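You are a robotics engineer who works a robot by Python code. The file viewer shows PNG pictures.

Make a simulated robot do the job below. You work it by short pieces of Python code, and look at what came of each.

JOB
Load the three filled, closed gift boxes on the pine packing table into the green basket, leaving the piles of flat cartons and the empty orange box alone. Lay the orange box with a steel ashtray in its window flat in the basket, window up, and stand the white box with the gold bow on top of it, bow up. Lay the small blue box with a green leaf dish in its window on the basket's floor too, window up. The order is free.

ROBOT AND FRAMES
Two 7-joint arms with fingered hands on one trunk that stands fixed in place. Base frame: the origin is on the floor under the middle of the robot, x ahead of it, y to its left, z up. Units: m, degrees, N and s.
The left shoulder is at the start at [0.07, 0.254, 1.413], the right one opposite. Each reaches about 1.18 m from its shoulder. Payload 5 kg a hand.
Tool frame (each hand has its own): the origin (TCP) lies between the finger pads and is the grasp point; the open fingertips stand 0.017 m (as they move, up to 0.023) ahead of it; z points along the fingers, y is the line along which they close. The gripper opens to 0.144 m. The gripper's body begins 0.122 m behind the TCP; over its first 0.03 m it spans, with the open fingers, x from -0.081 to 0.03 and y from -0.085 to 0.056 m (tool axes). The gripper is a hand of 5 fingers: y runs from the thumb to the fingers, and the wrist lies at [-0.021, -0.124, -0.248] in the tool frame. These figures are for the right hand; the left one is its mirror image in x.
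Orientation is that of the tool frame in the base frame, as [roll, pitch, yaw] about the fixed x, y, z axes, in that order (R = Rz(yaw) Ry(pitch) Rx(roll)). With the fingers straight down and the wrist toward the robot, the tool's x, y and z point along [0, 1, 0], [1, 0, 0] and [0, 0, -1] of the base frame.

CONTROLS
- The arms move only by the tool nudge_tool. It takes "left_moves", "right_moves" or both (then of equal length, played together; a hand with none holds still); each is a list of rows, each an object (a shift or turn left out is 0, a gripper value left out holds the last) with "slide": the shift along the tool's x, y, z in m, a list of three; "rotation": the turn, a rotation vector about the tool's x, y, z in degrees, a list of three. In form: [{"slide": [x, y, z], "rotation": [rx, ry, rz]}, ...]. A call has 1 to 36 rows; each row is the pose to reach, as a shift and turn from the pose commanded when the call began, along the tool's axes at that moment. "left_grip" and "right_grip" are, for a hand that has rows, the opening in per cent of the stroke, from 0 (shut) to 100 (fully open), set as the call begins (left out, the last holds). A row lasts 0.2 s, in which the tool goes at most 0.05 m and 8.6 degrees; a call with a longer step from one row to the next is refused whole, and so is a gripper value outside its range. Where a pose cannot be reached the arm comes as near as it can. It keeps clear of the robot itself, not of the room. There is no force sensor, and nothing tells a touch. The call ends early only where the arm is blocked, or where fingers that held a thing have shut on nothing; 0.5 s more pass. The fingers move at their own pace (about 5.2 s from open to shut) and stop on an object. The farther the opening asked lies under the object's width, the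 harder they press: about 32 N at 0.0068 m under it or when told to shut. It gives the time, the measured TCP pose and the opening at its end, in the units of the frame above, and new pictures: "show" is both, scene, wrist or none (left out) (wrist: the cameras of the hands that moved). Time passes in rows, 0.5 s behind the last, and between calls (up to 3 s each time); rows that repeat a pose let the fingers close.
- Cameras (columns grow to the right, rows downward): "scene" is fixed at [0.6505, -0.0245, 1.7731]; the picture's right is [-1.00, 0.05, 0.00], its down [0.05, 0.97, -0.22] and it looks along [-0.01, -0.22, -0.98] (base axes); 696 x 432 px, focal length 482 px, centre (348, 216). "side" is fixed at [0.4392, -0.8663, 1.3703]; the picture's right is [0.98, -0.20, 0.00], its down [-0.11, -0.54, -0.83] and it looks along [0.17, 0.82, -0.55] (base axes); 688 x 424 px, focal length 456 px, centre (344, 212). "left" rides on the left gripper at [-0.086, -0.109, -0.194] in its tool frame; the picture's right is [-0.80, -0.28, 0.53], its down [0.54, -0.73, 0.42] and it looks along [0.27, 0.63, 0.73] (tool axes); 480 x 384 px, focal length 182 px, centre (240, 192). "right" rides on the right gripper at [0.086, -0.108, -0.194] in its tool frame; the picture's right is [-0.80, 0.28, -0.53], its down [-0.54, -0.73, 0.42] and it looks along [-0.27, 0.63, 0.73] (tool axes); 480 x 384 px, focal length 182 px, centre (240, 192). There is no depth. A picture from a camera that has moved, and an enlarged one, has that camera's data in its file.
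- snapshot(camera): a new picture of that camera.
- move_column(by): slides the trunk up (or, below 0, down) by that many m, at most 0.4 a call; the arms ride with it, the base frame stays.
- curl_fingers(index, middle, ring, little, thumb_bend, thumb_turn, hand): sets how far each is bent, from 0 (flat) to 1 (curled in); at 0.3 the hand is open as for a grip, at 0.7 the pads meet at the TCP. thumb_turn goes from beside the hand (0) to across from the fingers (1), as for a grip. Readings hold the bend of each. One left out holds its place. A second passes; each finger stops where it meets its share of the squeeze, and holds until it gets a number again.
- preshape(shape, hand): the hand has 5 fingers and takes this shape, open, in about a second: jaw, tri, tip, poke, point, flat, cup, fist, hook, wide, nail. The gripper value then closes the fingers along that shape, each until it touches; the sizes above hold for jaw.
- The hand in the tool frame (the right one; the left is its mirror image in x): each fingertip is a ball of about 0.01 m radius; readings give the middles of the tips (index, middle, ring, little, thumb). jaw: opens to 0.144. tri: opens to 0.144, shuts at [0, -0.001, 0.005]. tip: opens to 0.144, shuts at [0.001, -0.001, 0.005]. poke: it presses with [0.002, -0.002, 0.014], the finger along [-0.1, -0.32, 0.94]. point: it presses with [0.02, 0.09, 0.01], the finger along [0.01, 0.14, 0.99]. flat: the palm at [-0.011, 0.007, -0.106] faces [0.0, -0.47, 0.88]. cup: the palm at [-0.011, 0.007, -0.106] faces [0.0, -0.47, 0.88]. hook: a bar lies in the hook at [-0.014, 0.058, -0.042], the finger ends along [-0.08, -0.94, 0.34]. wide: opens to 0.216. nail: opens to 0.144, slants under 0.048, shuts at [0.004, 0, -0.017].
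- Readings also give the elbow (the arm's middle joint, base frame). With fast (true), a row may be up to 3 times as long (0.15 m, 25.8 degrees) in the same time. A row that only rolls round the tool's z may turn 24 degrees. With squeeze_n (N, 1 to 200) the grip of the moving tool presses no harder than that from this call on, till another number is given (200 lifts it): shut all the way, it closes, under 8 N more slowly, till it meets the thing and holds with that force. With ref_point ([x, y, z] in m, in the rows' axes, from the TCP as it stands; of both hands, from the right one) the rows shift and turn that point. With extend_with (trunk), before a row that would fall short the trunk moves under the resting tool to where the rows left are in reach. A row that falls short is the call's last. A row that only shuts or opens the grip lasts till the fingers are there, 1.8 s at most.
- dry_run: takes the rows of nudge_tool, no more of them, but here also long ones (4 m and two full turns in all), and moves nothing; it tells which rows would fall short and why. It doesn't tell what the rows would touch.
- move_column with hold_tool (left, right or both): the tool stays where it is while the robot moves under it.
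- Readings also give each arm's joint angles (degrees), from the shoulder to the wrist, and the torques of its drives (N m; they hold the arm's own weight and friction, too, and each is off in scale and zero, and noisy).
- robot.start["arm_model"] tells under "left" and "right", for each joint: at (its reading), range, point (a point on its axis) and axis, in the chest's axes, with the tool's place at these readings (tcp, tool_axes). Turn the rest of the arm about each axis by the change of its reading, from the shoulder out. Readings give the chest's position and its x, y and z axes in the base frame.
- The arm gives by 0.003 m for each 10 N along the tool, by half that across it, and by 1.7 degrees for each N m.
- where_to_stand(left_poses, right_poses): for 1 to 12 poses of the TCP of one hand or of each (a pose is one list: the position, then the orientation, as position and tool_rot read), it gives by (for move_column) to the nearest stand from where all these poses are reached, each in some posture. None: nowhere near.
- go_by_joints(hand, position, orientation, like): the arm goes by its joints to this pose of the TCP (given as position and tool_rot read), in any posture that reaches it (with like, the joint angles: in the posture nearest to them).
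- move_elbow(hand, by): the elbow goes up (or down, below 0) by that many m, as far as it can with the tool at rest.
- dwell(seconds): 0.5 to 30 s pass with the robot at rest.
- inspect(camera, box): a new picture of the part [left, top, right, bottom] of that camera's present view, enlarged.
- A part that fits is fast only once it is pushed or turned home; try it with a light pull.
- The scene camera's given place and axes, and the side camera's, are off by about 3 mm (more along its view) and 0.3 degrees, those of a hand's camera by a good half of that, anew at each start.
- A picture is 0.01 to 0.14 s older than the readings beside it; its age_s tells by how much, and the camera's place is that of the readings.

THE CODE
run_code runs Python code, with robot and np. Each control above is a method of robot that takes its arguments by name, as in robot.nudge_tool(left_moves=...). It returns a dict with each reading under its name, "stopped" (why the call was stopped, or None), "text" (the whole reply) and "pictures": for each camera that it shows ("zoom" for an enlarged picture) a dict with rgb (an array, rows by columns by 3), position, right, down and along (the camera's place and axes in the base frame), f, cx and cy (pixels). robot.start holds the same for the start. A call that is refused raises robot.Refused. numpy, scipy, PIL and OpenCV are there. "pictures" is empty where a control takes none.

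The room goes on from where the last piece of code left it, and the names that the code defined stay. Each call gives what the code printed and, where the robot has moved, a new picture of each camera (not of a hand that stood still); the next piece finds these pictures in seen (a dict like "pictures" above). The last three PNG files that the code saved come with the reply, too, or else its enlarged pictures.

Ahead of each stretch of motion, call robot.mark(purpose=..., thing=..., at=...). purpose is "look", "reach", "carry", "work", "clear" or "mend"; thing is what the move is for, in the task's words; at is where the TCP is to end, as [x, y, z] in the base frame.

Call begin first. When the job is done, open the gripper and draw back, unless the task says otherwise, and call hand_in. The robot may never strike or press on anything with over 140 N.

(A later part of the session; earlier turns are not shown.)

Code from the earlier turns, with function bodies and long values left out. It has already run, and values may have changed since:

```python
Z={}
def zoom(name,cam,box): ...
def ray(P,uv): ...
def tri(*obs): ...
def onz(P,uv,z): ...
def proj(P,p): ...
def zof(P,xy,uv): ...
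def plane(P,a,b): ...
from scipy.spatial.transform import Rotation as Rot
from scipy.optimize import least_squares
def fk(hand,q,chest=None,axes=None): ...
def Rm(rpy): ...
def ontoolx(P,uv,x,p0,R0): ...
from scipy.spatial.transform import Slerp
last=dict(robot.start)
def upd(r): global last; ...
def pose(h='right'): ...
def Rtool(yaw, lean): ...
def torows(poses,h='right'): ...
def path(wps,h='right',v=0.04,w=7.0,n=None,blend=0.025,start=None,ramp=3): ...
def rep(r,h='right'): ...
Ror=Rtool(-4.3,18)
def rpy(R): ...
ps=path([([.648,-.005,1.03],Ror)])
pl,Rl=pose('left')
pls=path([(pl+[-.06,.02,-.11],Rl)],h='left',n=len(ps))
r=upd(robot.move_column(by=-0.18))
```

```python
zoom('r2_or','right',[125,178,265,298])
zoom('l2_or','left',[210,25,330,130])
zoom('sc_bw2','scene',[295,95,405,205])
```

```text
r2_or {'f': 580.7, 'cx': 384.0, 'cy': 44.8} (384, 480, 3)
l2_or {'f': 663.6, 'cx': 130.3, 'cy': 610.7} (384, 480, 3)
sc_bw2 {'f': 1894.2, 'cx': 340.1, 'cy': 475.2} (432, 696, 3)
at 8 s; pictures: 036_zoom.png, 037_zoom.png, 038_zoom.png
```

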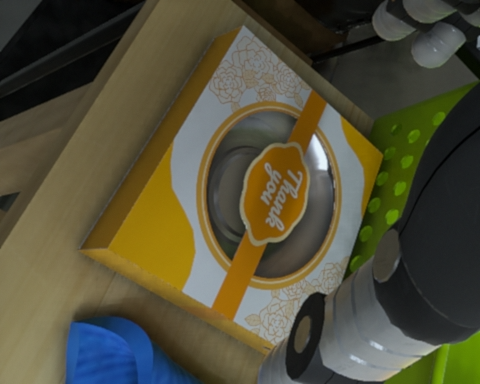

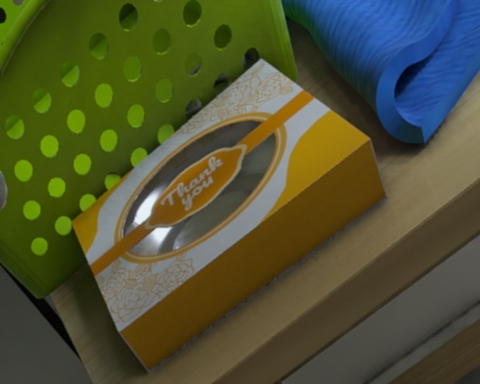

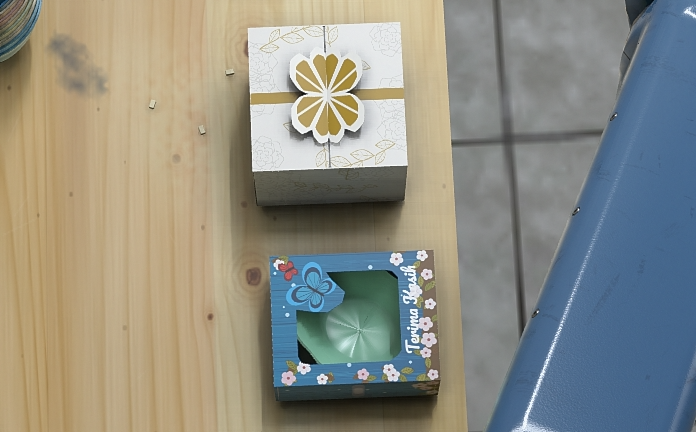

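```python
# A: far,-y  B: near,-y  C: near,+y  D: far,+y
OBS={
'oA':[('sc_or',(199,62)),('si_or',(505,279)),('l_or2',(275,44)),('r0_or',(462,184)),('r1_or',(286,358)),('l1_or',(265,59)),('l2_or',(261,58))],
'oB':[('sc_or',(489,70)),('si_or',(155,305)),('l_or2',(410,222)),('r0_or',(275,323)),('r1_or',(72,252)),('l1_or',(377,185)),('r2_or',(107,248)),('l2_or',(370,139))],
'oC':[('sc_or',(484,373)),('si_or',(115,116)),('l_or2',(158,348)),('r0_or',(20,173)),('r1_or',(232,43)),('l1_or',(154,321)),('r2_or',(244,25)),('l2_or',(118,332))],
'oD':[('sc_or',(186,363)),('si_or',(435,95)),('l_or2',(66,166)),('r0_or',(260,48)),('r1_or',(391,159)),('l1_or',(83,183)),('r2_or',(383,154)),('l2_or',(72,222))],
'oBb':[('si_or',(156,367)),('l_or2',(415,245)),('r0_or',(281,346)),('r1_or',(58,253)),('l1_or',(387,218)),('r2_or',(81,250)),('l2_or',(385,196))],
'oCb':[('l_or2',(171,367)),('l1_or',(171,345)),('l2_or',(148,371))],
'pearl':[('sc_or',(175.5,199.5)),('l_or2',(125,9)),('r0_or',(369,29)),('r1_or',(424,259.5)),('l1_or',(122,7))],
'bA':[('sc_bw2',(269.5,256.5)),('si_bw',(382,123)),('r0_bw',(232,123))],
'bB':[('sc_bw2',(434,250)),('si_bw',(221,151)),('r0_bw',(159,272))],
'bC':[('sc_bw2',(440,379)),('si_bw',(188,50)),('r0_bw',(24,203))],
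'bD':[('sc_bw2',(274,387)),('si_bw',(340,28)),('r0_bw',(116,58))],
'wA':[('sc_bw2',(248,28)),('si_bw',(494,292)),('r0_bw',(431,206))],
'wB':[('sc_bw2',(401,22)),('si_bw',(318,325))],
'wC':[('sc_bw2',(407,165)),('si_bw',(267,179)),('r0_bw',(252,277))],
'wD':[('sc_bw2',(252,171)),('si_bw',(428,153)),('r0_bw',(313,138))],
'c1':[('sc_bw2',(152,104)),('si_bw',(574,305)),('r0_bw',(392,130))],
'c2':[('sc_bw2',(202,130)),('si_bw',(506,286)),('r0_bw',(357,154))],
'k1':[('sc_bask',(478,74)),('si_bask',(238,217))],
'k2':[('sc_bask',(70,76)),('si_bask',(594,184))],
'kf':[('sc_far',(291,362)),('si_far',(330,238))],
}
def camof(n): return {'sc':0,'si':1}.get(n[:2],2 if n[0]=='l' else 3)
CAL=np.zeros((4,6))
def cor(P,ci,cal=None):
    c=(CAL if cal is None else cal)[ci];A=np.array([P['right'],P['down'],P['along']]).T
    A2=A@Rot.from_rotvec(c[3:]).as_matrix()
    Q=dict(P);Q['position']=np.array(P['position'])+A@c[:3];Q['right'],Q['down'],Q['along']=A2.T;return Q
def C(n):return cor(Z[n],camof(n))
def bundle():
    global CAL,PT
    names=list(OBS);x0=np.concatenate([np.zeros(24)]+[tri(*OBS[n])[0] for n in names])
    sig=np.array([[.003,.003,.005]+[.005]*3]*2+[[.0017]*3+[.003]*3]*2)
    def res(x):
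        cal=x[:24].reshape(4,6);out=[(cal/sig).ravel()];cache={}
        for i,n in enumerate(names):
            p=x[24+3*i:27+3*i]
            for c,uv in OBS[n]:
                if c not in cache:cache[c]=cor(Z[c],camof(c),cal)
                out.append((proj(cache[c],p)-uv)/(3 if n[0]=='k' else 1.3))
        return np.concatenate(out)
    s=least_squares(res,x0,x_scale=.001);CAL=s.x[:24].reshape(4,6);PT={n:s.x[24+3*i:27+3*i] for i,n in enumerate(names)}
    print('rms',np.sqrt(np.mean(s.fun[24:]**2)));print(CAL.round(4))
    for n in names:print(n,PT[n].round(4))
bundle()
print('cloth tip',tri((C('r2_or'),(71,322)),(C('l2_or'),(424,142)),(C('r0_or'),(343,352))))
print('cloth edge sc',[onz(C('sc_or'),p,.758) for p in [(412,33),(380,29),(330,20),(280,12),(235,3)]])
print('cloth top',tri((C('l2_or'),(376,100)),(C('r0_or'),(362,311))))
```

```text
rms 0.6433957610631235
[[ 0.0002  0.0013  0.0071 -0.0019 -0.0017 -0.0037]
 [-0.0015 -0.0002  0.0022  0.0007 -0.      0.0003]
 [-0.0018  0.001  -0.0004  0.0016  0.0029  0.0009]
 [-0.0004  0.0023 -0.0014  0.002  -0.      0.0037]]
oA [ 0.7179 -0.0666  0.7755]
oB [ 0.5967 -0.0578  0.7757]
oC [0.6052 0.0638 0.7757]
oD [0.7268 0.0549 0.7751]
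oBb [ 0.5973 -0.0577  0.7496]
oCb [0.6055 0.0642 0.7497]
pearl [ 0.723  -0.0118  0.8572]
bA [ 0.6747 -0.3665  0.7807]
bB [ 0.5853 -0.3668  0.7798]
bC [ 0.5854 -0.2922  0.78  ]
bD [ 0.675  -0.2928  0.7796]
wA [ 0.6814 -0.491   0.8025]
wB [ 0.5974 -0.4911  0.8023]
wC [ 0.598  -0.4073  0.8018]
wD [ 0.6818 -0.4079  0.8018]
c1 [ 0.7396 -0.4716  0.7504]
c2 [ 0.7114 -0.4545  0.7505]
k1 [ 0.7224 -0.0936  0.848 ]
k2 [ 1.0091 -0.1044  0.8486]
kf [1.0069 0.085  0.7521]
cloth tip (array([ 0.6076, -0.0822,  0.7518]), [0.0002, 0.0007, 0.0009])
cloth edge sc [array([ 0.6275, -0.0755,  0.758 ]), array([ 0.6412, -0.0778,  0.758 ]), array([ 0.6625, -0.0825,  0.758 ]), array([ 0.6839, -0.0869,  0.758 ]), array([ 0.7032, -0.0916,  0.758 ])]
cloth top (array([ 0.6272, -0.0776,  0.7682]), [0.0008, 0.0008])
at 8 s; pictures: none, as the robot has not moved
```

```python
Ror=Rtool(-4.15,18)
robot.mark(purpose='reach',thing='orange box with the steel ashtray',at=[.660,.001,.771])
ps=path([([.659,.001,.81],Ror),([.660,.001,.771],Ror)],v=.016,blend=.015)
r=upd(robot.nudge_tool(right_moves=torows(ps),right_grip=91.5));rep(r)
zoom('r3_or','right',[150,130,300,330])
zoom('l3_or','left',[180,0,340,140])
zoom('si3_or','side',[320,150,430,260])
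```

```text
stopped None t 9.9
  position [0.6585, 0.0003, 0.7695]
  tool_rot [-179.8, 18.1, 175.7]
  finger_gap 0.1315
  bend [0.34, 0.33, 0.95, 0.96, 0.33, 0.98]
  fingertips [[0.012, 0.0764, 0.0049], [-0.0117, 0.0758, 0.006], [-0.0352, -0.0102, -0.0775], [-0.0521, -0.0121, -0.0884], [-0.0007, -0.0779, 0.004]]
  joint angles [42.6, 32.4, -58.9, 109.2, 54.5, -62.0, -30.4]
  joint torques [43.16, 1.0, 13.94, 15.81, 0.42, 2.49, 0.06]
  elbow [0.3592, -0.4772, 0.9429]
  chest [0.0046, -0.0008, 1.2324]
r3_or {'f': 348.4, 'cx': 268.8, 'cy': 119.0} (384, 480, 3)
l3_or {'f': 497.7, 'cx': 185.1, 'cy': 526.6} (384, 480, 3)
si3_or {'f': 1758.0, 'cx': 224.5, 'cy': 239.0} (424, 688, 3)
at 10 s; pictures: scene, right, side, 040_zoom.png, 041_zoom.png, 042_zoom.png
```

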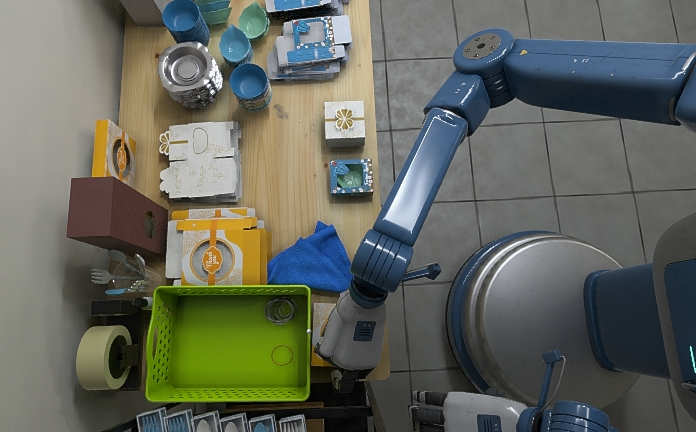

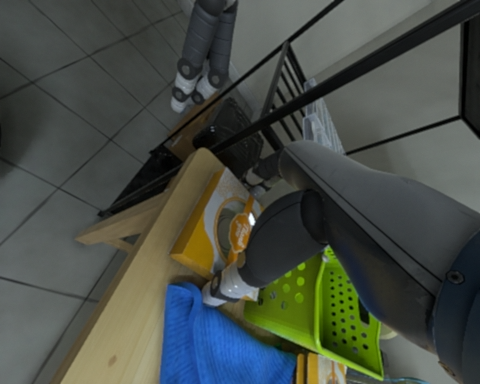

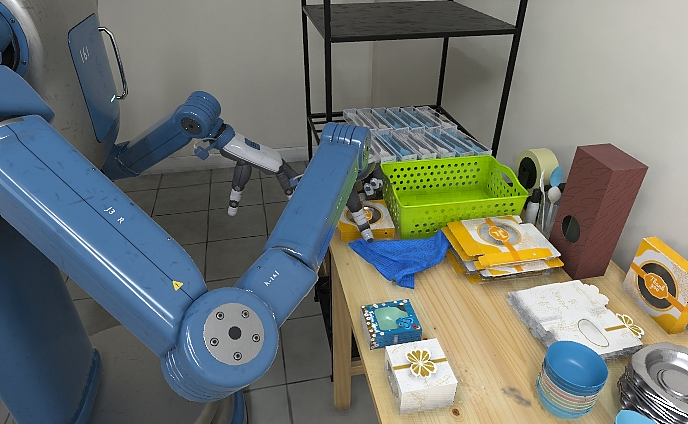

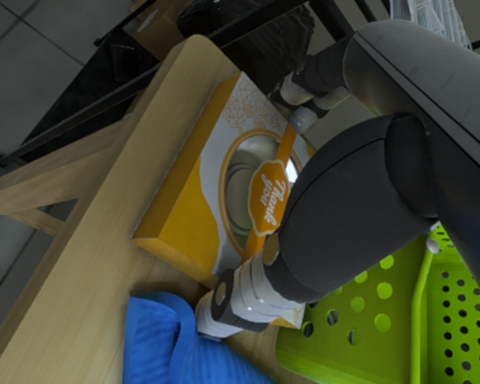

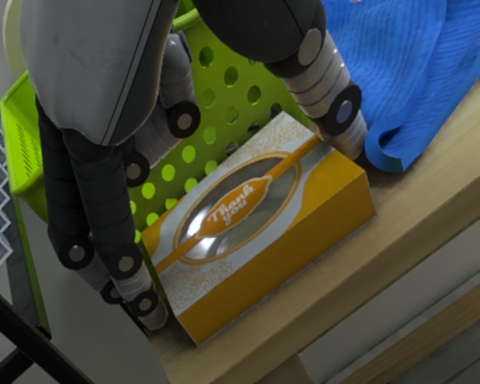

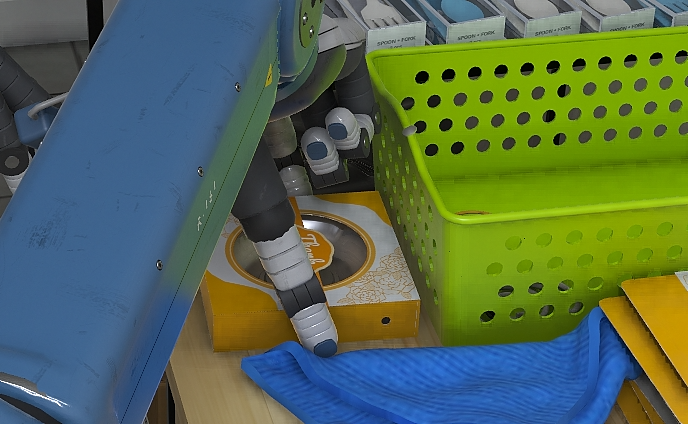

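```python
p,R=pose()
q=p+[0,-.001,.001]
r=upd(robot.nudge_tool(right_moves=torows([(q,R)]*3),right_grip=0,squeeze_n=14));rep(r)
zoom('r4_or','right',[150,130,300,330])
zoom('l4_or','left',[180,0,340,140])
```

```text
stopped None t 11.0
  position [0.6597, -0.0003, 0.7708]
  tool_rot [-179.9, 18.1, 175.7]
  finger_gap 0.1159
  bend [0.38, 0.38, 0.96, 0.96, 0.37, 0.98]
  fingertips [[0.0124, 0.067, 0.0051], [-0.012, 0.0672, 0.0058], [-0.0342, -0.0105, -0.08], [-0.052, -0.0119, -0.0877], [-0.0007, -0.0718, 0.0046]]
  joint angles [42.7, 32.5, -58.8, 109.2, 54.6, -61.9, -30.5]
  joint torques [43.86, 0.88, 14.48, 15.45, 0.41, 2.58, 0.09]
  elbow [0.3616, -0.4793, 0.9445]
  chest [0.0046, -0.0008, 1.2324]
r4_or {'f': 348.4, 'cx': 268.8, 'cy': 119.0} (384, 480, 3)
l4_or {'f': 497.7, 'cx': 185.1, 'cy': 526.6} (384, 480, 3)
at 11 s; pictures: scene, right, side, 045_zoom.png, 046_zoom.png
```

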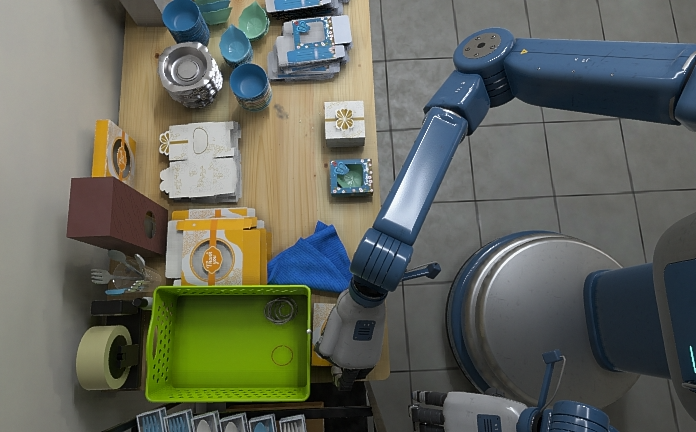

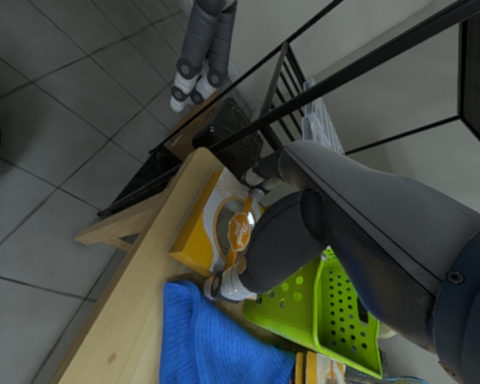

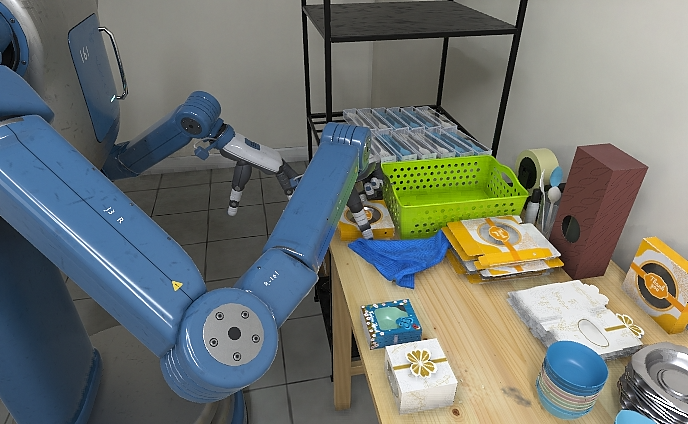

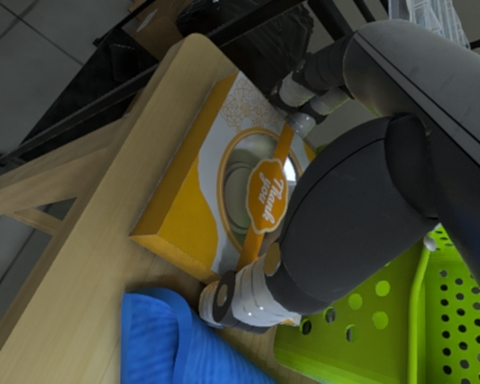

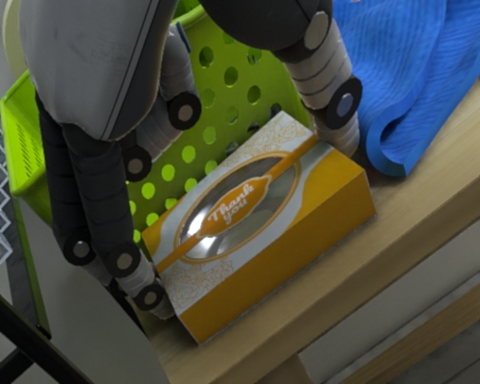

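```python
pg,Rg=pose()
or_tool={k:Rg.T@(PT[k]-pg) for k in('oA','oB','oC','oD','oBb','oCb')}
print('floor',[onz(C('sc_far'),p,.752) for p in [(305,72),(288,350),(320,58),(690,56),(305,365),(690,363),(618,258),(593,110),(645,155)]])
print('rim inner',[onz(C('sc_far'),p,.848) for p in [(250,33),(690,31),(220,404),(690,405),(233,60),(210,380)]])
robot.mark(purpose='carry',thing='orange box with the steel ashtray',at=[.940,-.005,.773])
Rb=Rtool(-2.55,18)
ps=path([([.646,0,.805],Rg),([.646,0,.915],Rg),([.90,-.005,.915],Rb),([.928,-.006,.89],Rb)],v=.03,blend=.03)
print(len(ps));print(robot.dry_run(right_moves=torows(ps))['text'])
r=upd(robot.nudge_tool(right_moves=torows(ps)));rep(r)
zoom('r5_or','right',[130,110,330,340])
zoom('si5','side',[370,100,540,240])
zoom('sc5','scene',[130,260,330,420])
```

```text
floor [array([ 1.0033, -0.0866,  0.752 ]), array([1.0081, 0.0784, 0.752 ]), array([ 0.9942, -0.0948,  0.752 ]), array([ 0.763 , -0.0859,  0.752 ]), array([0.9976, 0.0875, 0.752 ]), array([0.7665, 0.0964, 0.752 ]), array([0.8091, 0.0338, 0.752 ]), array([ 0.8238, -0.0554,  0.752 ]), array([ 0.7919, -0.0267,  0.752 ])]
rim inner [array([ 1.0018, -0.104 ,  0.848 ]), array([ 0.752 , -0.0941,  0.848 ]), array([1.01  , 0.0949, 0.848 ]), array([0.7559, 0.1065, 0.848 ]), array([ 1.0108, -0.0892,  0.848 ]), array([1.016 , 0.0823, 0.848 ])]
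17
every row is in reach
right fingertips at the last pose, as now bent (base frame): [[0.92, 0.064, 0.88], [0.945, 0.063, 0.887], [0.937, -0.014, 0.977], [0.949, -0.015, 0.99], [0.927, -0.074, 0.885]]
stopped None t 14.9
  position [0.9294, -0.0025, 0.8882]
  tool_rot [180.0, 17.5, 177.3]
  finger_gap 0.1145
  bend [0.39, 0.4, 1.0, 1.0, 0.37, 0.98]
  fingertips [[0.0132, 0.0657, 0.0041], [-0.0115, 0.0651, 0.0057], [-0.0359, -0.0078, -0.0924], [-0.0538, -0.0087, -0.0999], [0.0004, -0.0689, 0.0048]]
  joint angles [65.1, 14.4, -51.9, 61.8, 74.1, -68.2, -60.5]
  joint torques [65.0, -1.34, 13.18, 14.98, 1.6, 1.93, 0.2]
  elbow [0.4947, -0.342, 1.0584]
  chest [0.006, -0.0003, 1.2333]
r5_or {'f': 303.0, 'cx': 256.7, 'cy': 136.9} (384, 480, 3)
si5 {'f': 1381.3, 'cx': 7.8, 'cy': 339.2} (424, 688, 3)
sc5 {'f': 1302.3, 'cx': 666.6, 'cy': -118.8} (432, 696, 3)
at 15 s; pictures: scene, right, side, 050_zoom.png, 051_zoom.png, 052_zoom.png
```

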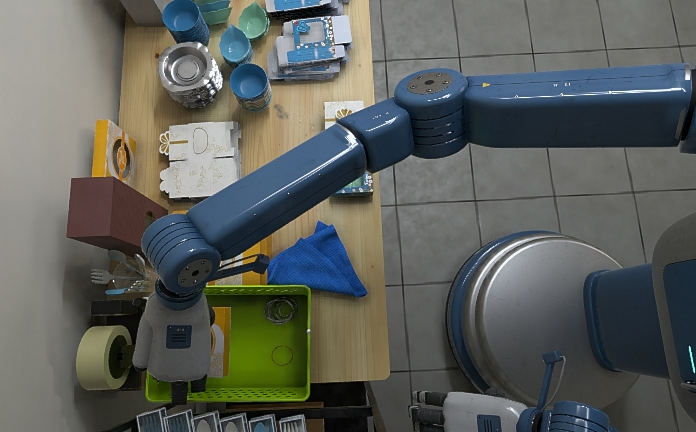

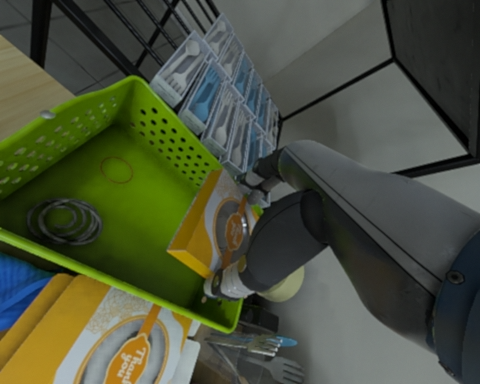

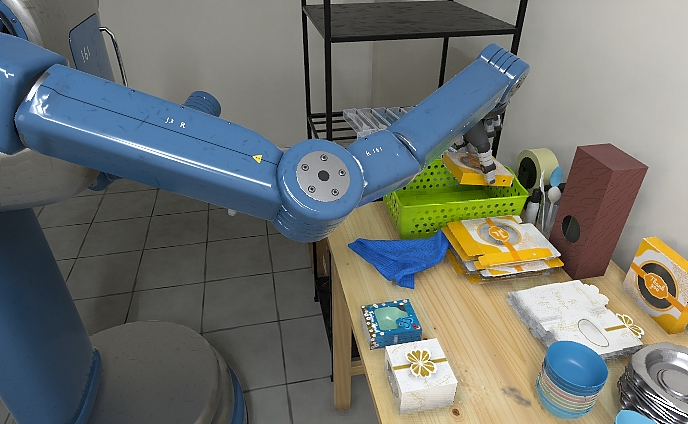

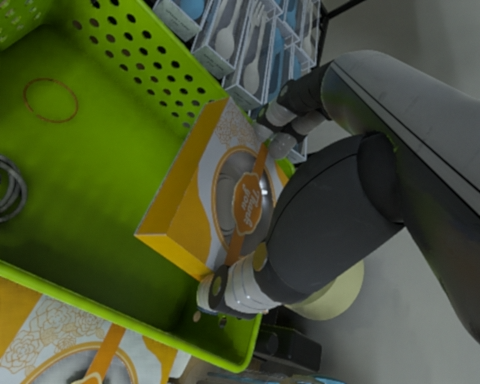

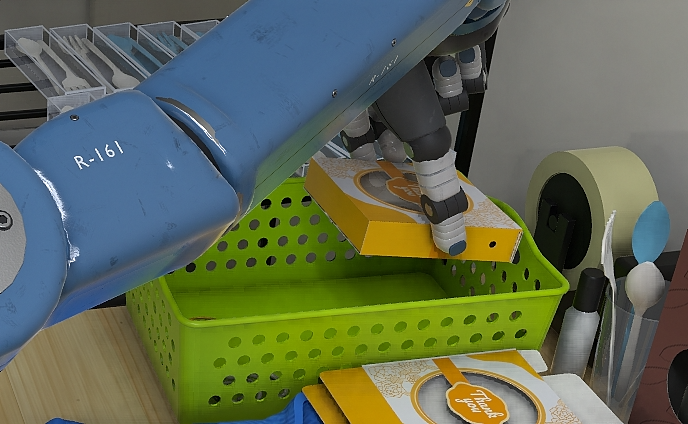

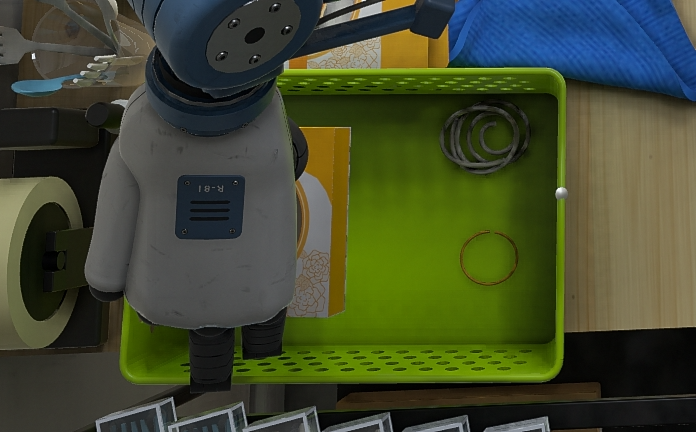

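```python
def boxpts(L,W,H):
    d={'A':[L/2,-W/2],'B':[-L/2,-W/2],'C':[-L/2,W/2],'D':[L/2,W/2]}
    o={k:np.array(v+[H]) for k,v in d.items()};o.update({k+'b':np.array(v+[0]) for k,v in d.items()});return o
OR=boxpts(.1218,.122,.026)
def fitbox(model,obs,p0,yaw0=0):
    cs={c:C(c) for c,_,_ in obs}
    def res(x):
        R=Rot.from_euler('xyz',x[3:],degrees=True).as_matrix()
        return np.concatenate([proj(cs[c],x[:3]+R@model[k])-uv for c,k,uv in obs])
    s=least_squares(res,list(p0)+[0,0,yaw0],x_scale=[.001]*3+[1]*3)
    print('box bottom centre',s.x[:3].round(4),'rpy',s.x[3:].round(2),'rms',np.sqrt(np.mean(s.fun**2)).round(2))
    return s.x[:3],Rot.from_euler('xyz',s.x[3:],degrees=True).as_matrix()
obs=[('si5','B',(370,221)),('si5','A',(523,229)),('si5','C',(313,156)),('si5','Bb',(360,254)),('si5','Ab',(512,262)),('si5','Cb',(304,186)),('sc5','B',(335,127)),('sc5','Bb',(351,127)),('sc5','C',(329,317)),('sc5','Cb',(345,312)),('r5_or','B',(167,234)),('r5_or','Bb',(135,235)),('r5_or','C',(229,97)),('r5_or','Cb',(207,103))]
pb,Rbx=fitbox(OR,obs,[.93,0,.87])
p,R=pose()
for t in last['right_fingertips']:print((Rbx.T@(p+R@np.array(t)-pb)).round(4))
zoom('r5_b','right',[0,60,250,340])
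zoom('r5_f','right',[195,140,295,240])
zoom('si5_f','side',[430,120,530,200])
```

```text
box bottom centre [ 0.9259 -0.0049  0.8582] rpy [-3.81  8.48 -3.07] rms 1.29
[-0.0116  0.0667  0.0251]
[0.0113 0.0656 0.0345]
[-0.0093 -0.0138  0.1284]
[ 0.0036 -0.0155  0.1429]
[ 0.0011 -0.0679  0.0213]
r5_b {'f': 248.9, 'cx': 329.1, 'cy': 181.0} (384, 480, 3)
r5_f {'f': 696.8, 'cx': 220.8, 'cy': 199.7} (384, 480, 3)
si5_f {'f': 2417.3, 'cx': -376.8, 'cy': 487.6} (424, 688, 3)
at 15 s; pictures: 054_zoom.png, 055_zoom.png, 056_zoom.png
```

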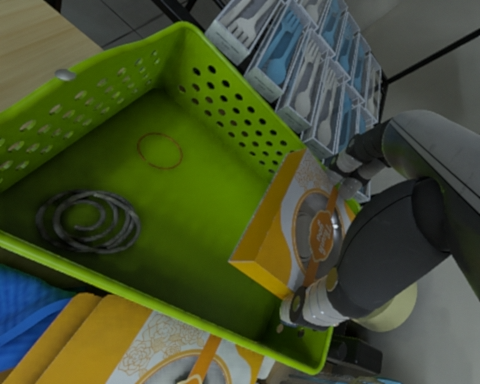

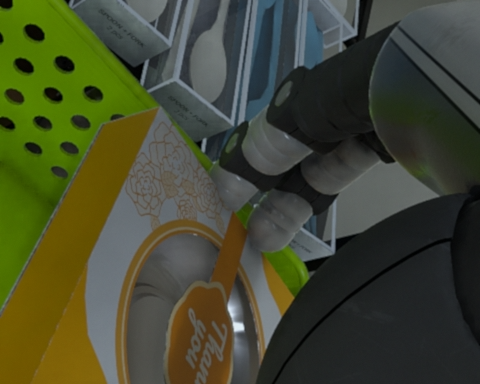

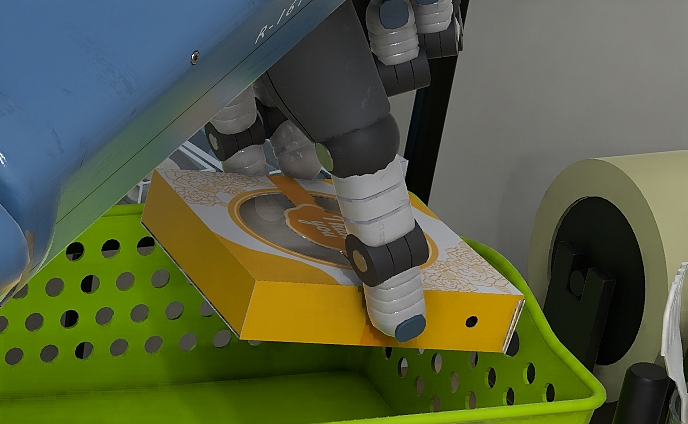

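```python
def hand_for(pb,Rbx,pt,Rt):
    p,R=pose();D=Rt@Rbx.T
    return np.array(pt)+D@(p-pb),D@R
Rt=Rm([0,0,-2.3])
w1=hand_for(pb,Rbx,[.934,-.0025,.815],Rt);w2=hand_for(pb,Rbx,[.939,-.0025,.759],Rt)
print(w2[0],rpy(w2[1]))
robot.mark(purpose='carry',thing='orange box with the steel ashtray',at=[float(v) for v in w2[0]+[.004,0,-.007]])
ps=path([w1,w2],v=.014,w=3,blend=.015)
r=upd(robot.nudge_tool(right_moves=torows(ps)));rep(r)
zoom('r6_or','right',[130,110,330,340])
zoom('si6','side',[400,130,540,240])
zoom('sc6','scene',[135,278,305,408])
```

```text
[ 0.93792634 -0.00191765  0.7892917 ] [175.8234679909267, 25.946017109627885, 176.24170464107704]
stopped None t 17.3
  position [0.9378, -0.0023, 0.7878]
  tool_rot [175.6, 26.3, 176.4]
  finger_gap 0.114
  bend [0.39, 0.4, 1.0, 1.0, 0.37, 0.99]
  fingertips [[0.0132, 0.0657, 0.0041], [-0.0124, 0.0638, 0.006], [-0.0359, -0.0078, -0.0924], [-0.0538, -0.0087, -0.0999], [0.0004, -0.0689, 0.0048]]
  joint angles [56.0, 15.7, -51.5, 62.4, 72.6, -53.7, -70.5]
  joint torques [62.04, -1.46, 11.82, 16.56, 1.4, 2.27, 0.26]
  elbow [0.4619, -0.3534, 0.993]
  chest [0.0058, -0.0005, 1.2336]
r6_or {'f': 303.0, 'cx': 256.7, 'cy': 136.9} (384, 480, 3)
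si6 {'f': 1758.0, 'cx': -141.7, 'cy': 316.1} (424, 688, 3)
sc6 {'f': 1602.8, 'cx': 773.4, 'cy': -206.0} (432, 696, 3)
at 17 s; pictures: scene, right, side, 058_zoom.png, 059_zoom.png, 060_zoom.png
```

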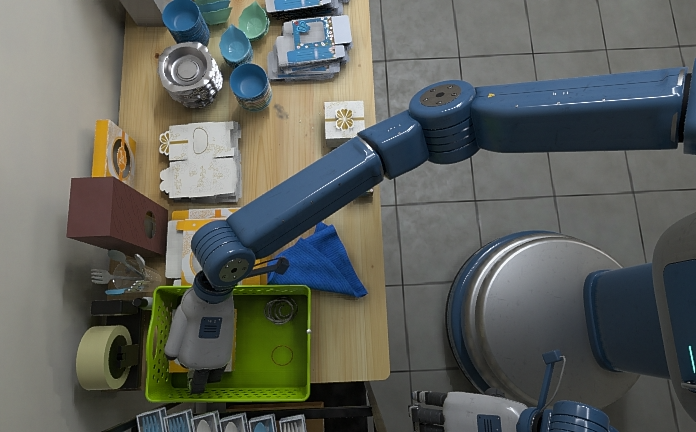

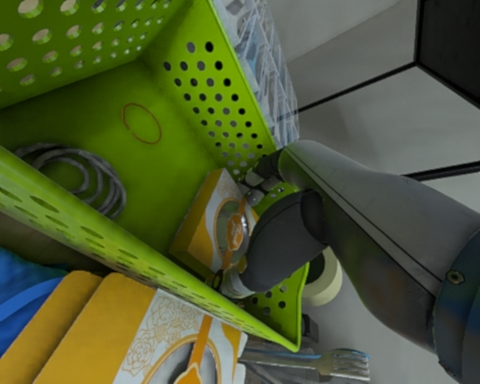

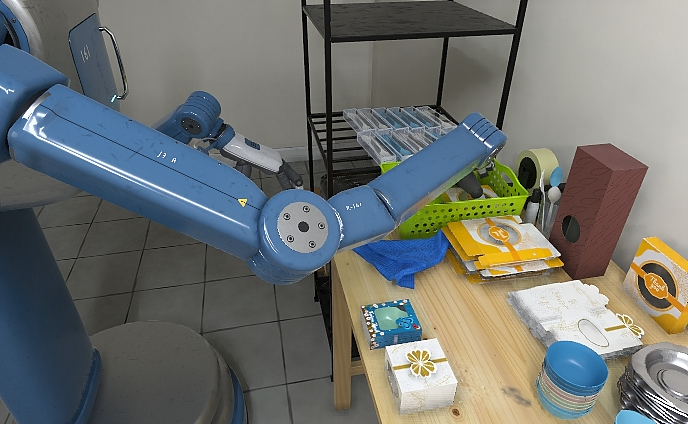

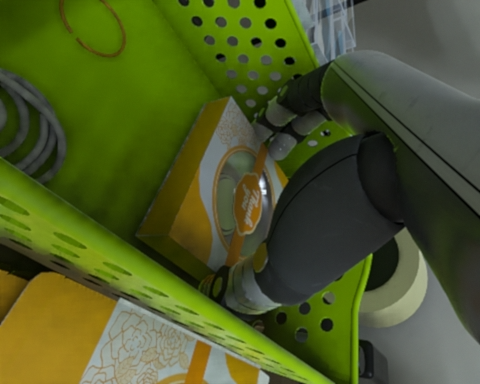

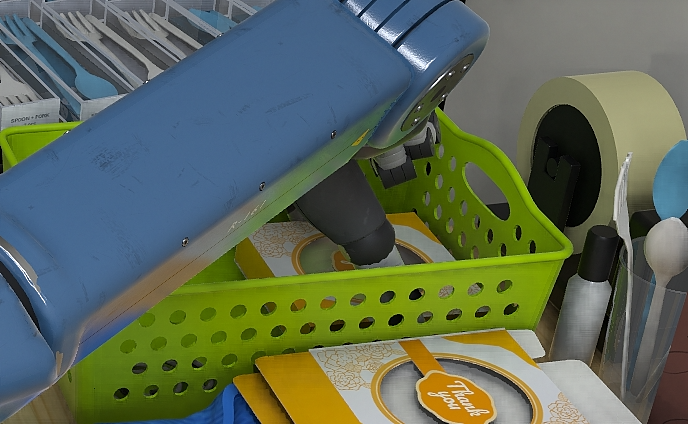

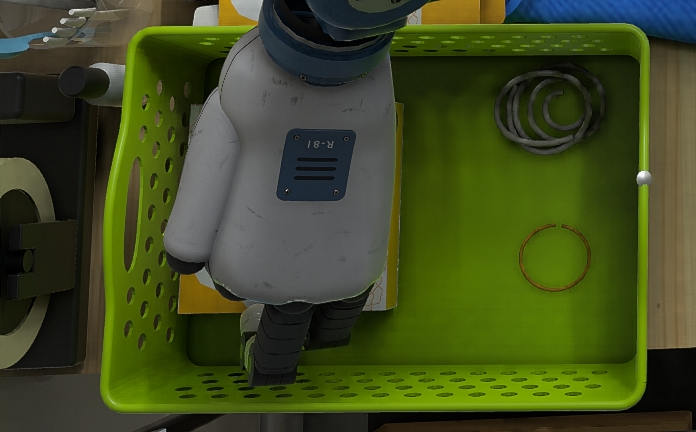

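```python
obs=[('si6','D',(414,212)),('sc6','A',(190,104)),('sc6','D',(178,313)),('sc6','C',(385,310)),('sc6','Cb',(397,306)),('sc6','Bb',(404,103)),('r6_or','B',(168,234)),('r6_or','Bb',(136,236)),('r6_or','C',(231,96)),('r6_or','Cb',(207,103))]
pb,Rbx=fitbox(OR,obs,[.93,0,.76])
for k in OR:print(k,(pb+Rbx@OR[k]).round(4))
p,R=pose()
for t in last['right_fingertips']:print((Rbx.T@(p+R@np.array(t)-pb)).round(4),(p+R@np.array(t)).round(4))
print('band gap',tri((C('sc6'),(558,225)),(C('r6_or'),(75,39))))
print('floor edge +y',[onz(C('r6_or'),q,.752) for q in[(175,35),(220,93)]])
```

```text
box bottom centre [ 0.9399 -0.0043  0.761 ] rpy [-0.71  1.48 -1.92] rms 1.31
A [ 0.9994 -0.067   0.7862]
B [ 0.8777 -0.0629  0.7893]
C [0.8818 0.059  0.7878]
D [1.0035 0.0549 0.7847]
Ab [ 0.9987 -0.0673  0.7602]
Bb [ 0.8771 -0.0632  0.7633]
Cb [0.8811 0.0587 0.7618]
Db [1.0028 0.0546 0.7587]
[-0.0131  0.0678  0.0223] [0.9297 0.0642 0.7828]
[0.0105 0.0652 0.0324] [0.9534 0.0609 0.7923]
[-0.0142 -0.0142  0.1243] [ 0.9285 -0.0166  0.8858]
[-0.0019 -0.0163  0.1391] [ 0.9412 -0.0189  0.9003]
[-0.0005 -0.0667  0.0168] [ 0.9376 -0.0708  0.7786]
band gap (array([0.7858, 0.0155, 0.7519]), [0.0011, 0.0011])
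floor edge +y [array([0.8316, 0.0937, 0.752 ]), array([0.8988, 0.0952, 0.752 ])]
at 17 s; pictures: none, as the robot has not moved
```

```python
p,R=pose()
q=p+[.004,.001,-.009]
ps=[(p+[.002,.0005,-.003],R),(p+[.004,.001,-.007],R),(q,R)]
r=upd(robot.nudge_tool(right_moves=torows(ps)));rep(r)
zoom('r7_or','right',[130,110,330,340])
zoom('sc7','scene',[135,278,305,408])
```

```text
stopped None t 18.2
  position [0.9404, -0.0012, 0.7823]
  tool_rot [175.7, 26.4, 176.4]
  finger_gap 0.1137
  bend [0.39, 0.4, 1.0, 1.0, 0.37, 0.99]
  fingertips [[0.0132, 0.0657, 0.0041], [-0.013, 0.0645, 0.006], [-0.0359, -0.0078, -0.0924], [-0.0538, -0.0087, -0.0999], [-0.0005, -0.0696, 0.0044]]
  joint angles [55.9, 15.0, -51.6, 60.9, 72.6, -53.2, -71.4]
  joint torques [58.55, -0.4, 10.85, 14.88, 1.2, 1.87, 0.09]
  elbow [0.465, -0.3478, 0.9935]
  chest [0.0064, 0.0006, 1.2331]
r7_or {'f': 303.0, 'cx': 256.7, 'cy': 136.9} (384, 480, 3)
sc7 {'f': 1602.8, 'cx': 773.4, 'cy': -206.0} (432, 696, 3)
at 18 s; pictures: scene, right, side, 063_zoom.png, 064_zoom.png
```

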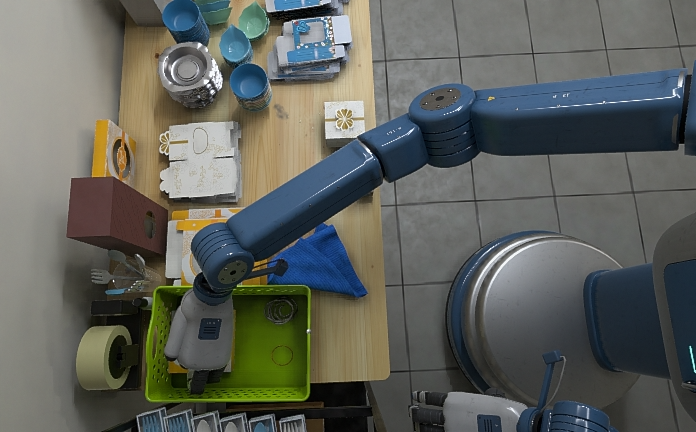

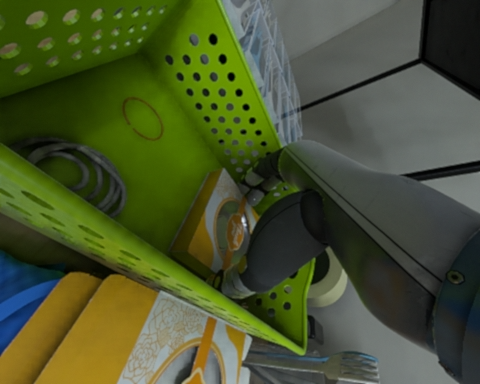

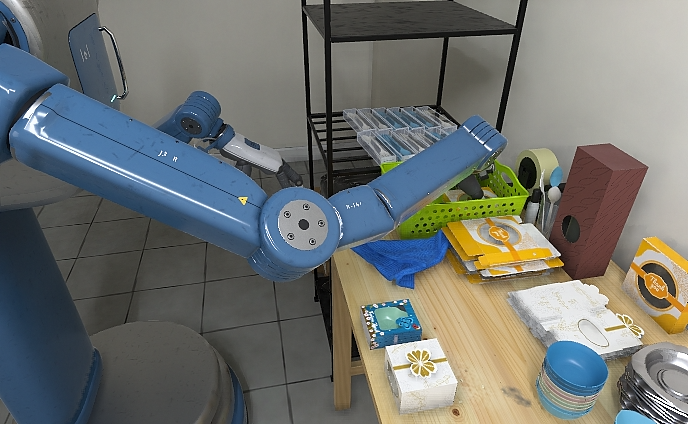

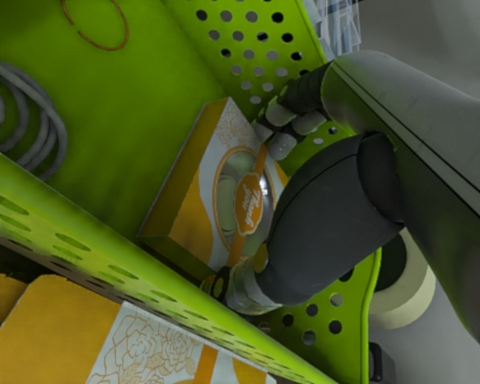

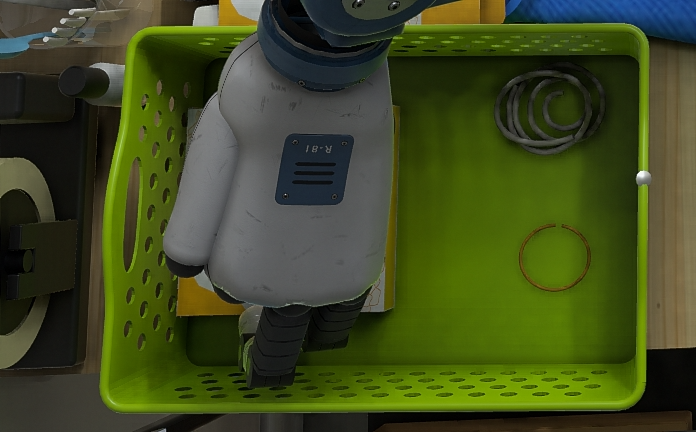

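```python
obs=[('sc7','A',(188,109)),('sc7','D',(176,316)),('sc7','C',(383,312)),('sc7','Cb',(394,308)),('sc7','Bb',(400,106)),('r7_or','B',(168,234)),('r7_or','Bb',(137,236)),('r7_or','C',(229,96)),('r7_or','Cb',(205,104))]
pb,Rbx=fitbox(OR,obs,[.93,0,.76])
for k in OR:print(k,(pb+Rbx@OR[k]).round(4))
zoom('r7_z','right',[155,155,275,275])
zoom('si7','side',[450,165,530,215])
```

```text
box bottom centre [ 0.9439 -0.0023  0.7533] rpy [-1.69 -0.67 -2.02] rms 1.43
A [ 1.0023 -0.0646  0.7818]
B [ 0.8806 -0.0603  0.7804]
C [0.8849 0.0616 0.7768]
D [1.0066 0.0573 0.7782]
Ab [ 1.0026 -0.0654  0.7558]
Bb [ 0.8809 -0.0611  0.7544]
Cb [0.8852 0.0608 0.7508]
Db [1.0069 0.0565 0.7522]
r7_z {'f': 580.7, 'cx': 320.0, 'cy': 118.4} (384, 480, 3)
si7 {'f': 3867.6, 'cx': -894.1, 'cy': 398.6} (424, 688, 3)
at 18 s; pictures: 066_zoom.png, 067_zoom.png
```

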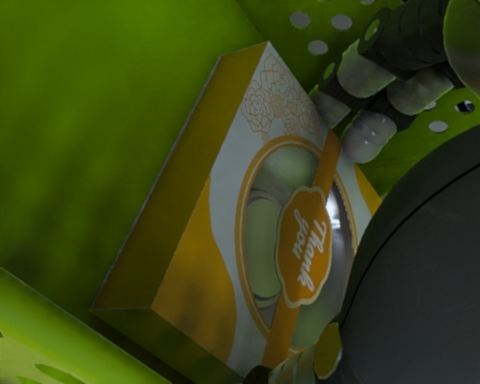

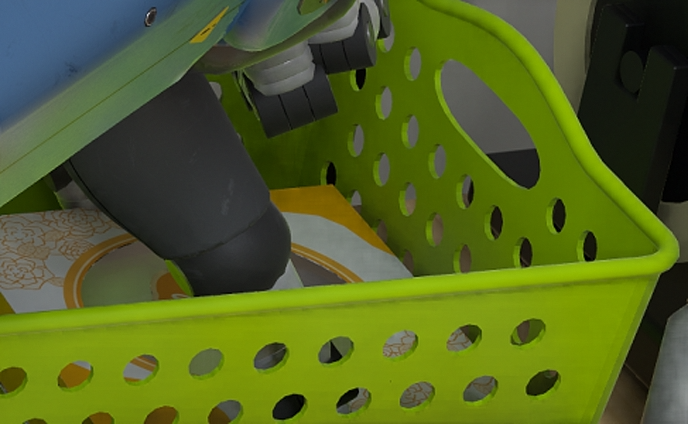

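```python
p,R=pose()
robot.mark(purpose='clear',thing='orange box with the steel ashtray',at=[.925,-.003,.905])
r=upd(robot.nudge_tool(right_moves=[{'slide':[0,0,0]}],right_grip=91));rep(r)
zoom('r8_z','right',[155,155,275,305])
zoom('sc8','scene',[135,278,305,408])
```

```text
stopped None t 19.7
  position [0.94, -0.0016, 0.7797]
  tool_rot [175.4, 26.3, 176.3]
  finger_gap 0.1307
  bend [0.34, 0.33, 0.96, 0.97, 0.34, 0.98]
  fingertips [[0.012, 0.0764, 0.0042], [-0.0118, 0.0756, 0.0063], [-0.0361, -0.0099, -0.0803], [-0.0521, -0.0118, -0.0885], [0.0001, -0.0776, 0.004]]
  joint angles [55.8, 15.0, -51.4, 60.7, 72.8, -53.1, -71.8]
  joint torques [62.47, -1.83, 12.52, 17.25, 1.4, 2.15, 0.2]
  elbow [0.4614, -0.3484, 0.9947]
  chest [0.0069, 0.0005, 1.233]
r8_z {'f': 464.5, 'cx': 304.0, 'cy': 94.7} (384, 480, 3)
sc8 {'f': 1602.8, 'cx': 773.4, 'cy': -206.0} (432, 696, 3)
at 20 s; pictures: scene, right, side, 069_zoom.png, 070_zoom.png
```

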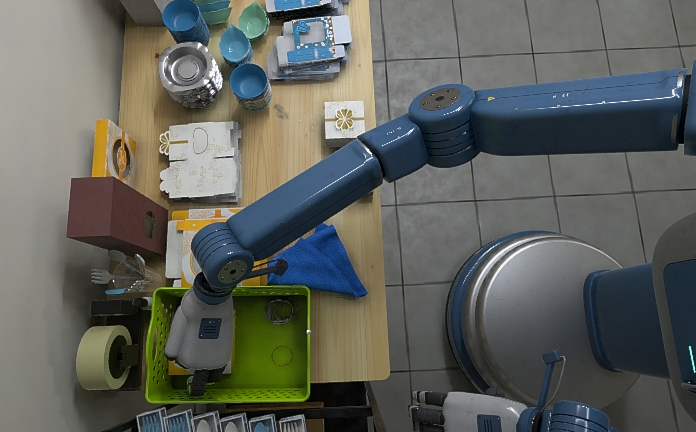

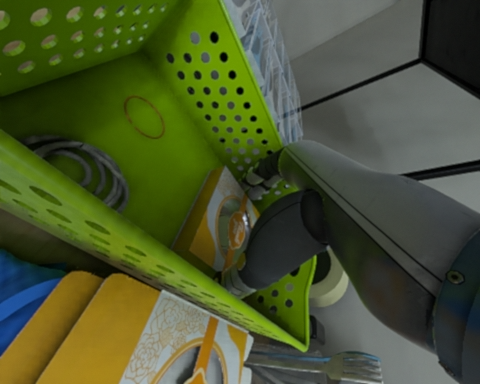

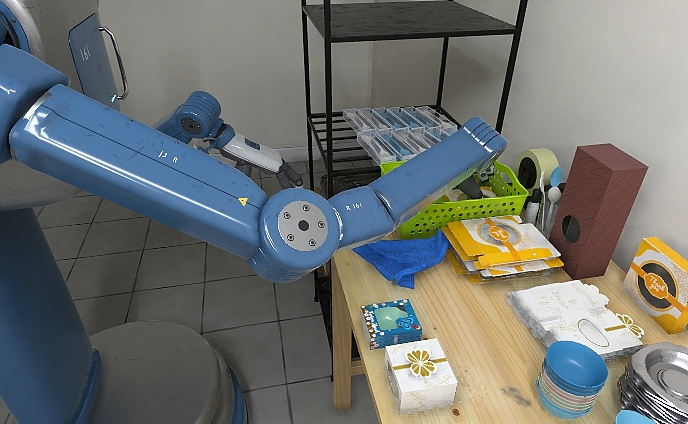

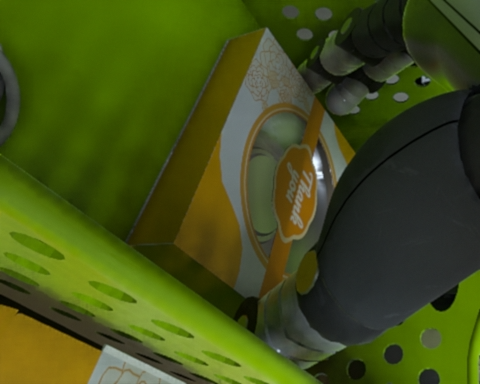

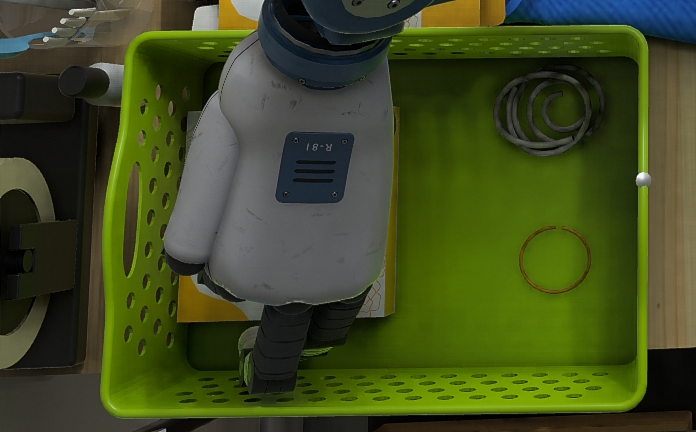

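```python
p,R=pose()
Rbl=Rtool(-90,5)
up=[(p+[0,-.0003,.005],R),(p+[-.001,-.001,.016],R),(p+[-.003,-.001,.035],R),(p+[-.006,-.001,.06],R)]
ps=path([([.928,-.003,.915],R),([.63,-.329,.90],Rbl),([.631,-.3295,.845],Rbl)],v=.038,blend=.035,start=up[-1],ramp=1)
ps=up+ps[:-1]+path([ps[-1]],start=ps[-2],n=2,ramp=1)
for q,Q in ps:print(q.round(3),np.round(rpy(Q)))
print(robot.dry_run(right_moves=torows(ps))['text'])
```

```text
[ 0.94  -0.002  0.785] [175.  26. 176.]
[ 0.939 -0.003  0.796] [175.  26. 176.]
[ 0.937 -0.003  0.815] [175.  26. 176.]
[ 0.934 -0.003  0.84 ] [175.  26. 176.]
[ 0.931 -0.003  0.876] [175.  26. 176.]
[ 0.924 -0.008  0.904] [175.  26. 176.]
[ 0.907 -0.025  0.914] [175.  25. 170.]
[ 0.885 -0.05   0.913] [174.  23. 163.]
[ 0.863 -0.074  0.912] [173.  21. 157.]
[ 0.841 -0.098  0.911] [173.  20. 150.]
[ 0.819 -0.123  0.909] [173.  18. 144.]
[ 0.796 -0.147  0.908] [173.  16. 137.]
[ 0.774 -0.171  0.907] [173.  14. 131.]
[ 0.752 -0.196  0.906] [174.  13. 125.]
[ 0.73  -0.22   0.905] [175.  11. 118.]
[ 0.707 -0.244  0.904] [176.   9. 112.]
[ 0.685 -0.269  0.903] [177.   8. 106.]
[ 0.663 -0.293  0.902] [178.   7.  99.]
[ 0.643 -0.315  0.898] [179.   6.  93.]
[ 0.632 -0.327  0.879] [180.   5.  90.]
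[ 0.631 -0.328  0.862] [180.   5.  90.]
[ 0.631 -0.329  0.845] [180.   5.  90.]
every row is in reach
right fingertips at the last pose, as now bent (base frame): [[0.709, -0.318, 0.842], [0.709, -0.342, 0.843], [0.623, -0.358, 0.931], [0.621, -0.373, 0.942], [0.556, -0.33, 0.844]]
at 20 s; pictures: scene, side
```

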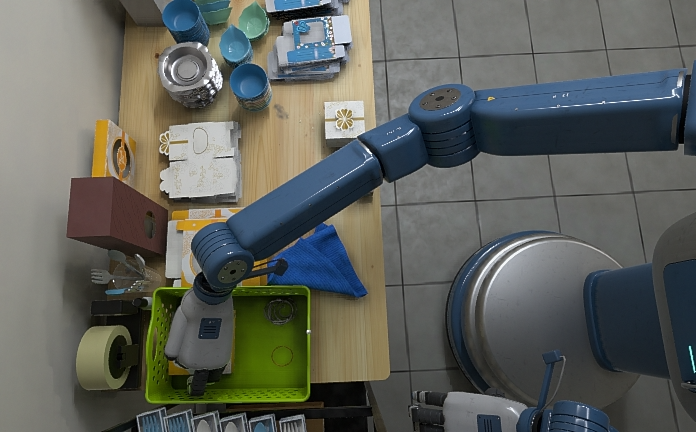

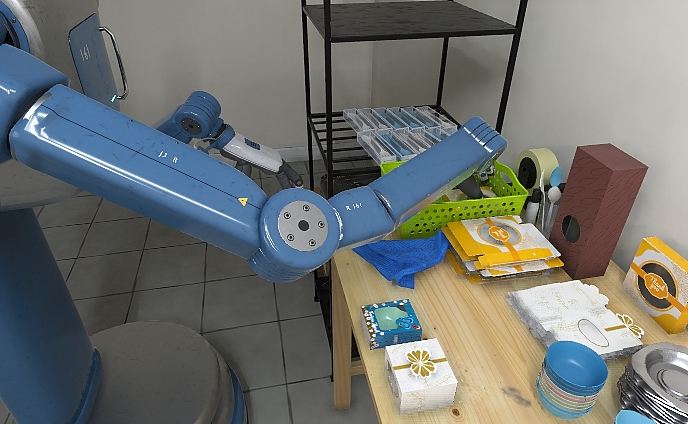

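```python
up2=up+[(p+[-.009,-.001,.088],R),(p+[-.012,-.002,.11],R),(p+[-.016,-.004,.122],R)]
r=upd(robot.nudge_tool(right_moves=torows(up2)));print(r['stopped'],r['right_position'])
zoom('r9','right',[0,60,300,360])
if r['stopped'] is None:
    robot.mark(purpose='reach',thing='small blue box with the green leaf dish',at=[.631,-.3295,.768])
    ps=path([([.76,-.19,.915],Slerp([0,1],Rot.from_matrix([R,Rbl]))(.56).as_matrix()),([.635,-.325,.875],Rbl),([.631,-.3295,.83],Rbl)],v=.04,blend=.03)
    r=upd(robot.nudge_tool(right_moves=torows(ps),right_grip=77));rep(r)
    zoom('r10','right',[130,170,280,320])
    zoom('sc10','scene',[135,278,305,408])
```

```text
None [0.9255, -0.0045, 0.9023]
r9 {'f': 232.3, 'cx': 307.2, 'cy': 169.0} (384, 480, 3)
stopped None t 26.0
  position [0.6311, -0.3291, 0.8318]
  tool_rot [-179.6, 5.0, 89.9]
  finger_gap 0.1122
  bend [0.39, 0.39, 0.95, 0.96, 0.39, 0.99]
  fingertips [[0.0121, 0.0663, 0.0057], [-0.0125, 0.066, 0.0064], [-0.0348, -0.0099, -0.0788], [-0.0519, -0.0123, -0.0883], [0.0, -0.0673, 0.0035]]
  joint angles [23.7, 55.6, -32.4, 126.9, 31.6, -83.3, 45.9]
  joint torques [32.37, 12.42, 13.4, 11.65, -1.77, 1.5, 0.05]
  elbow [0.2106, -0.6287, 0.9901]
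  chest [0.0037, -0.0015, 1.2324]
r10 {'f': 464.5, 'cx': 329.6, 'cy': 56.3} (384, 480, 3)
sc10 {'f': 1602.8, 'cx': 773.4, 'cy': -206.0} (432, 696, 3)
at 26 s; pictures: scene, right, side, 075_zoom.png, 077_zoom.png, 078_zoom.png
```

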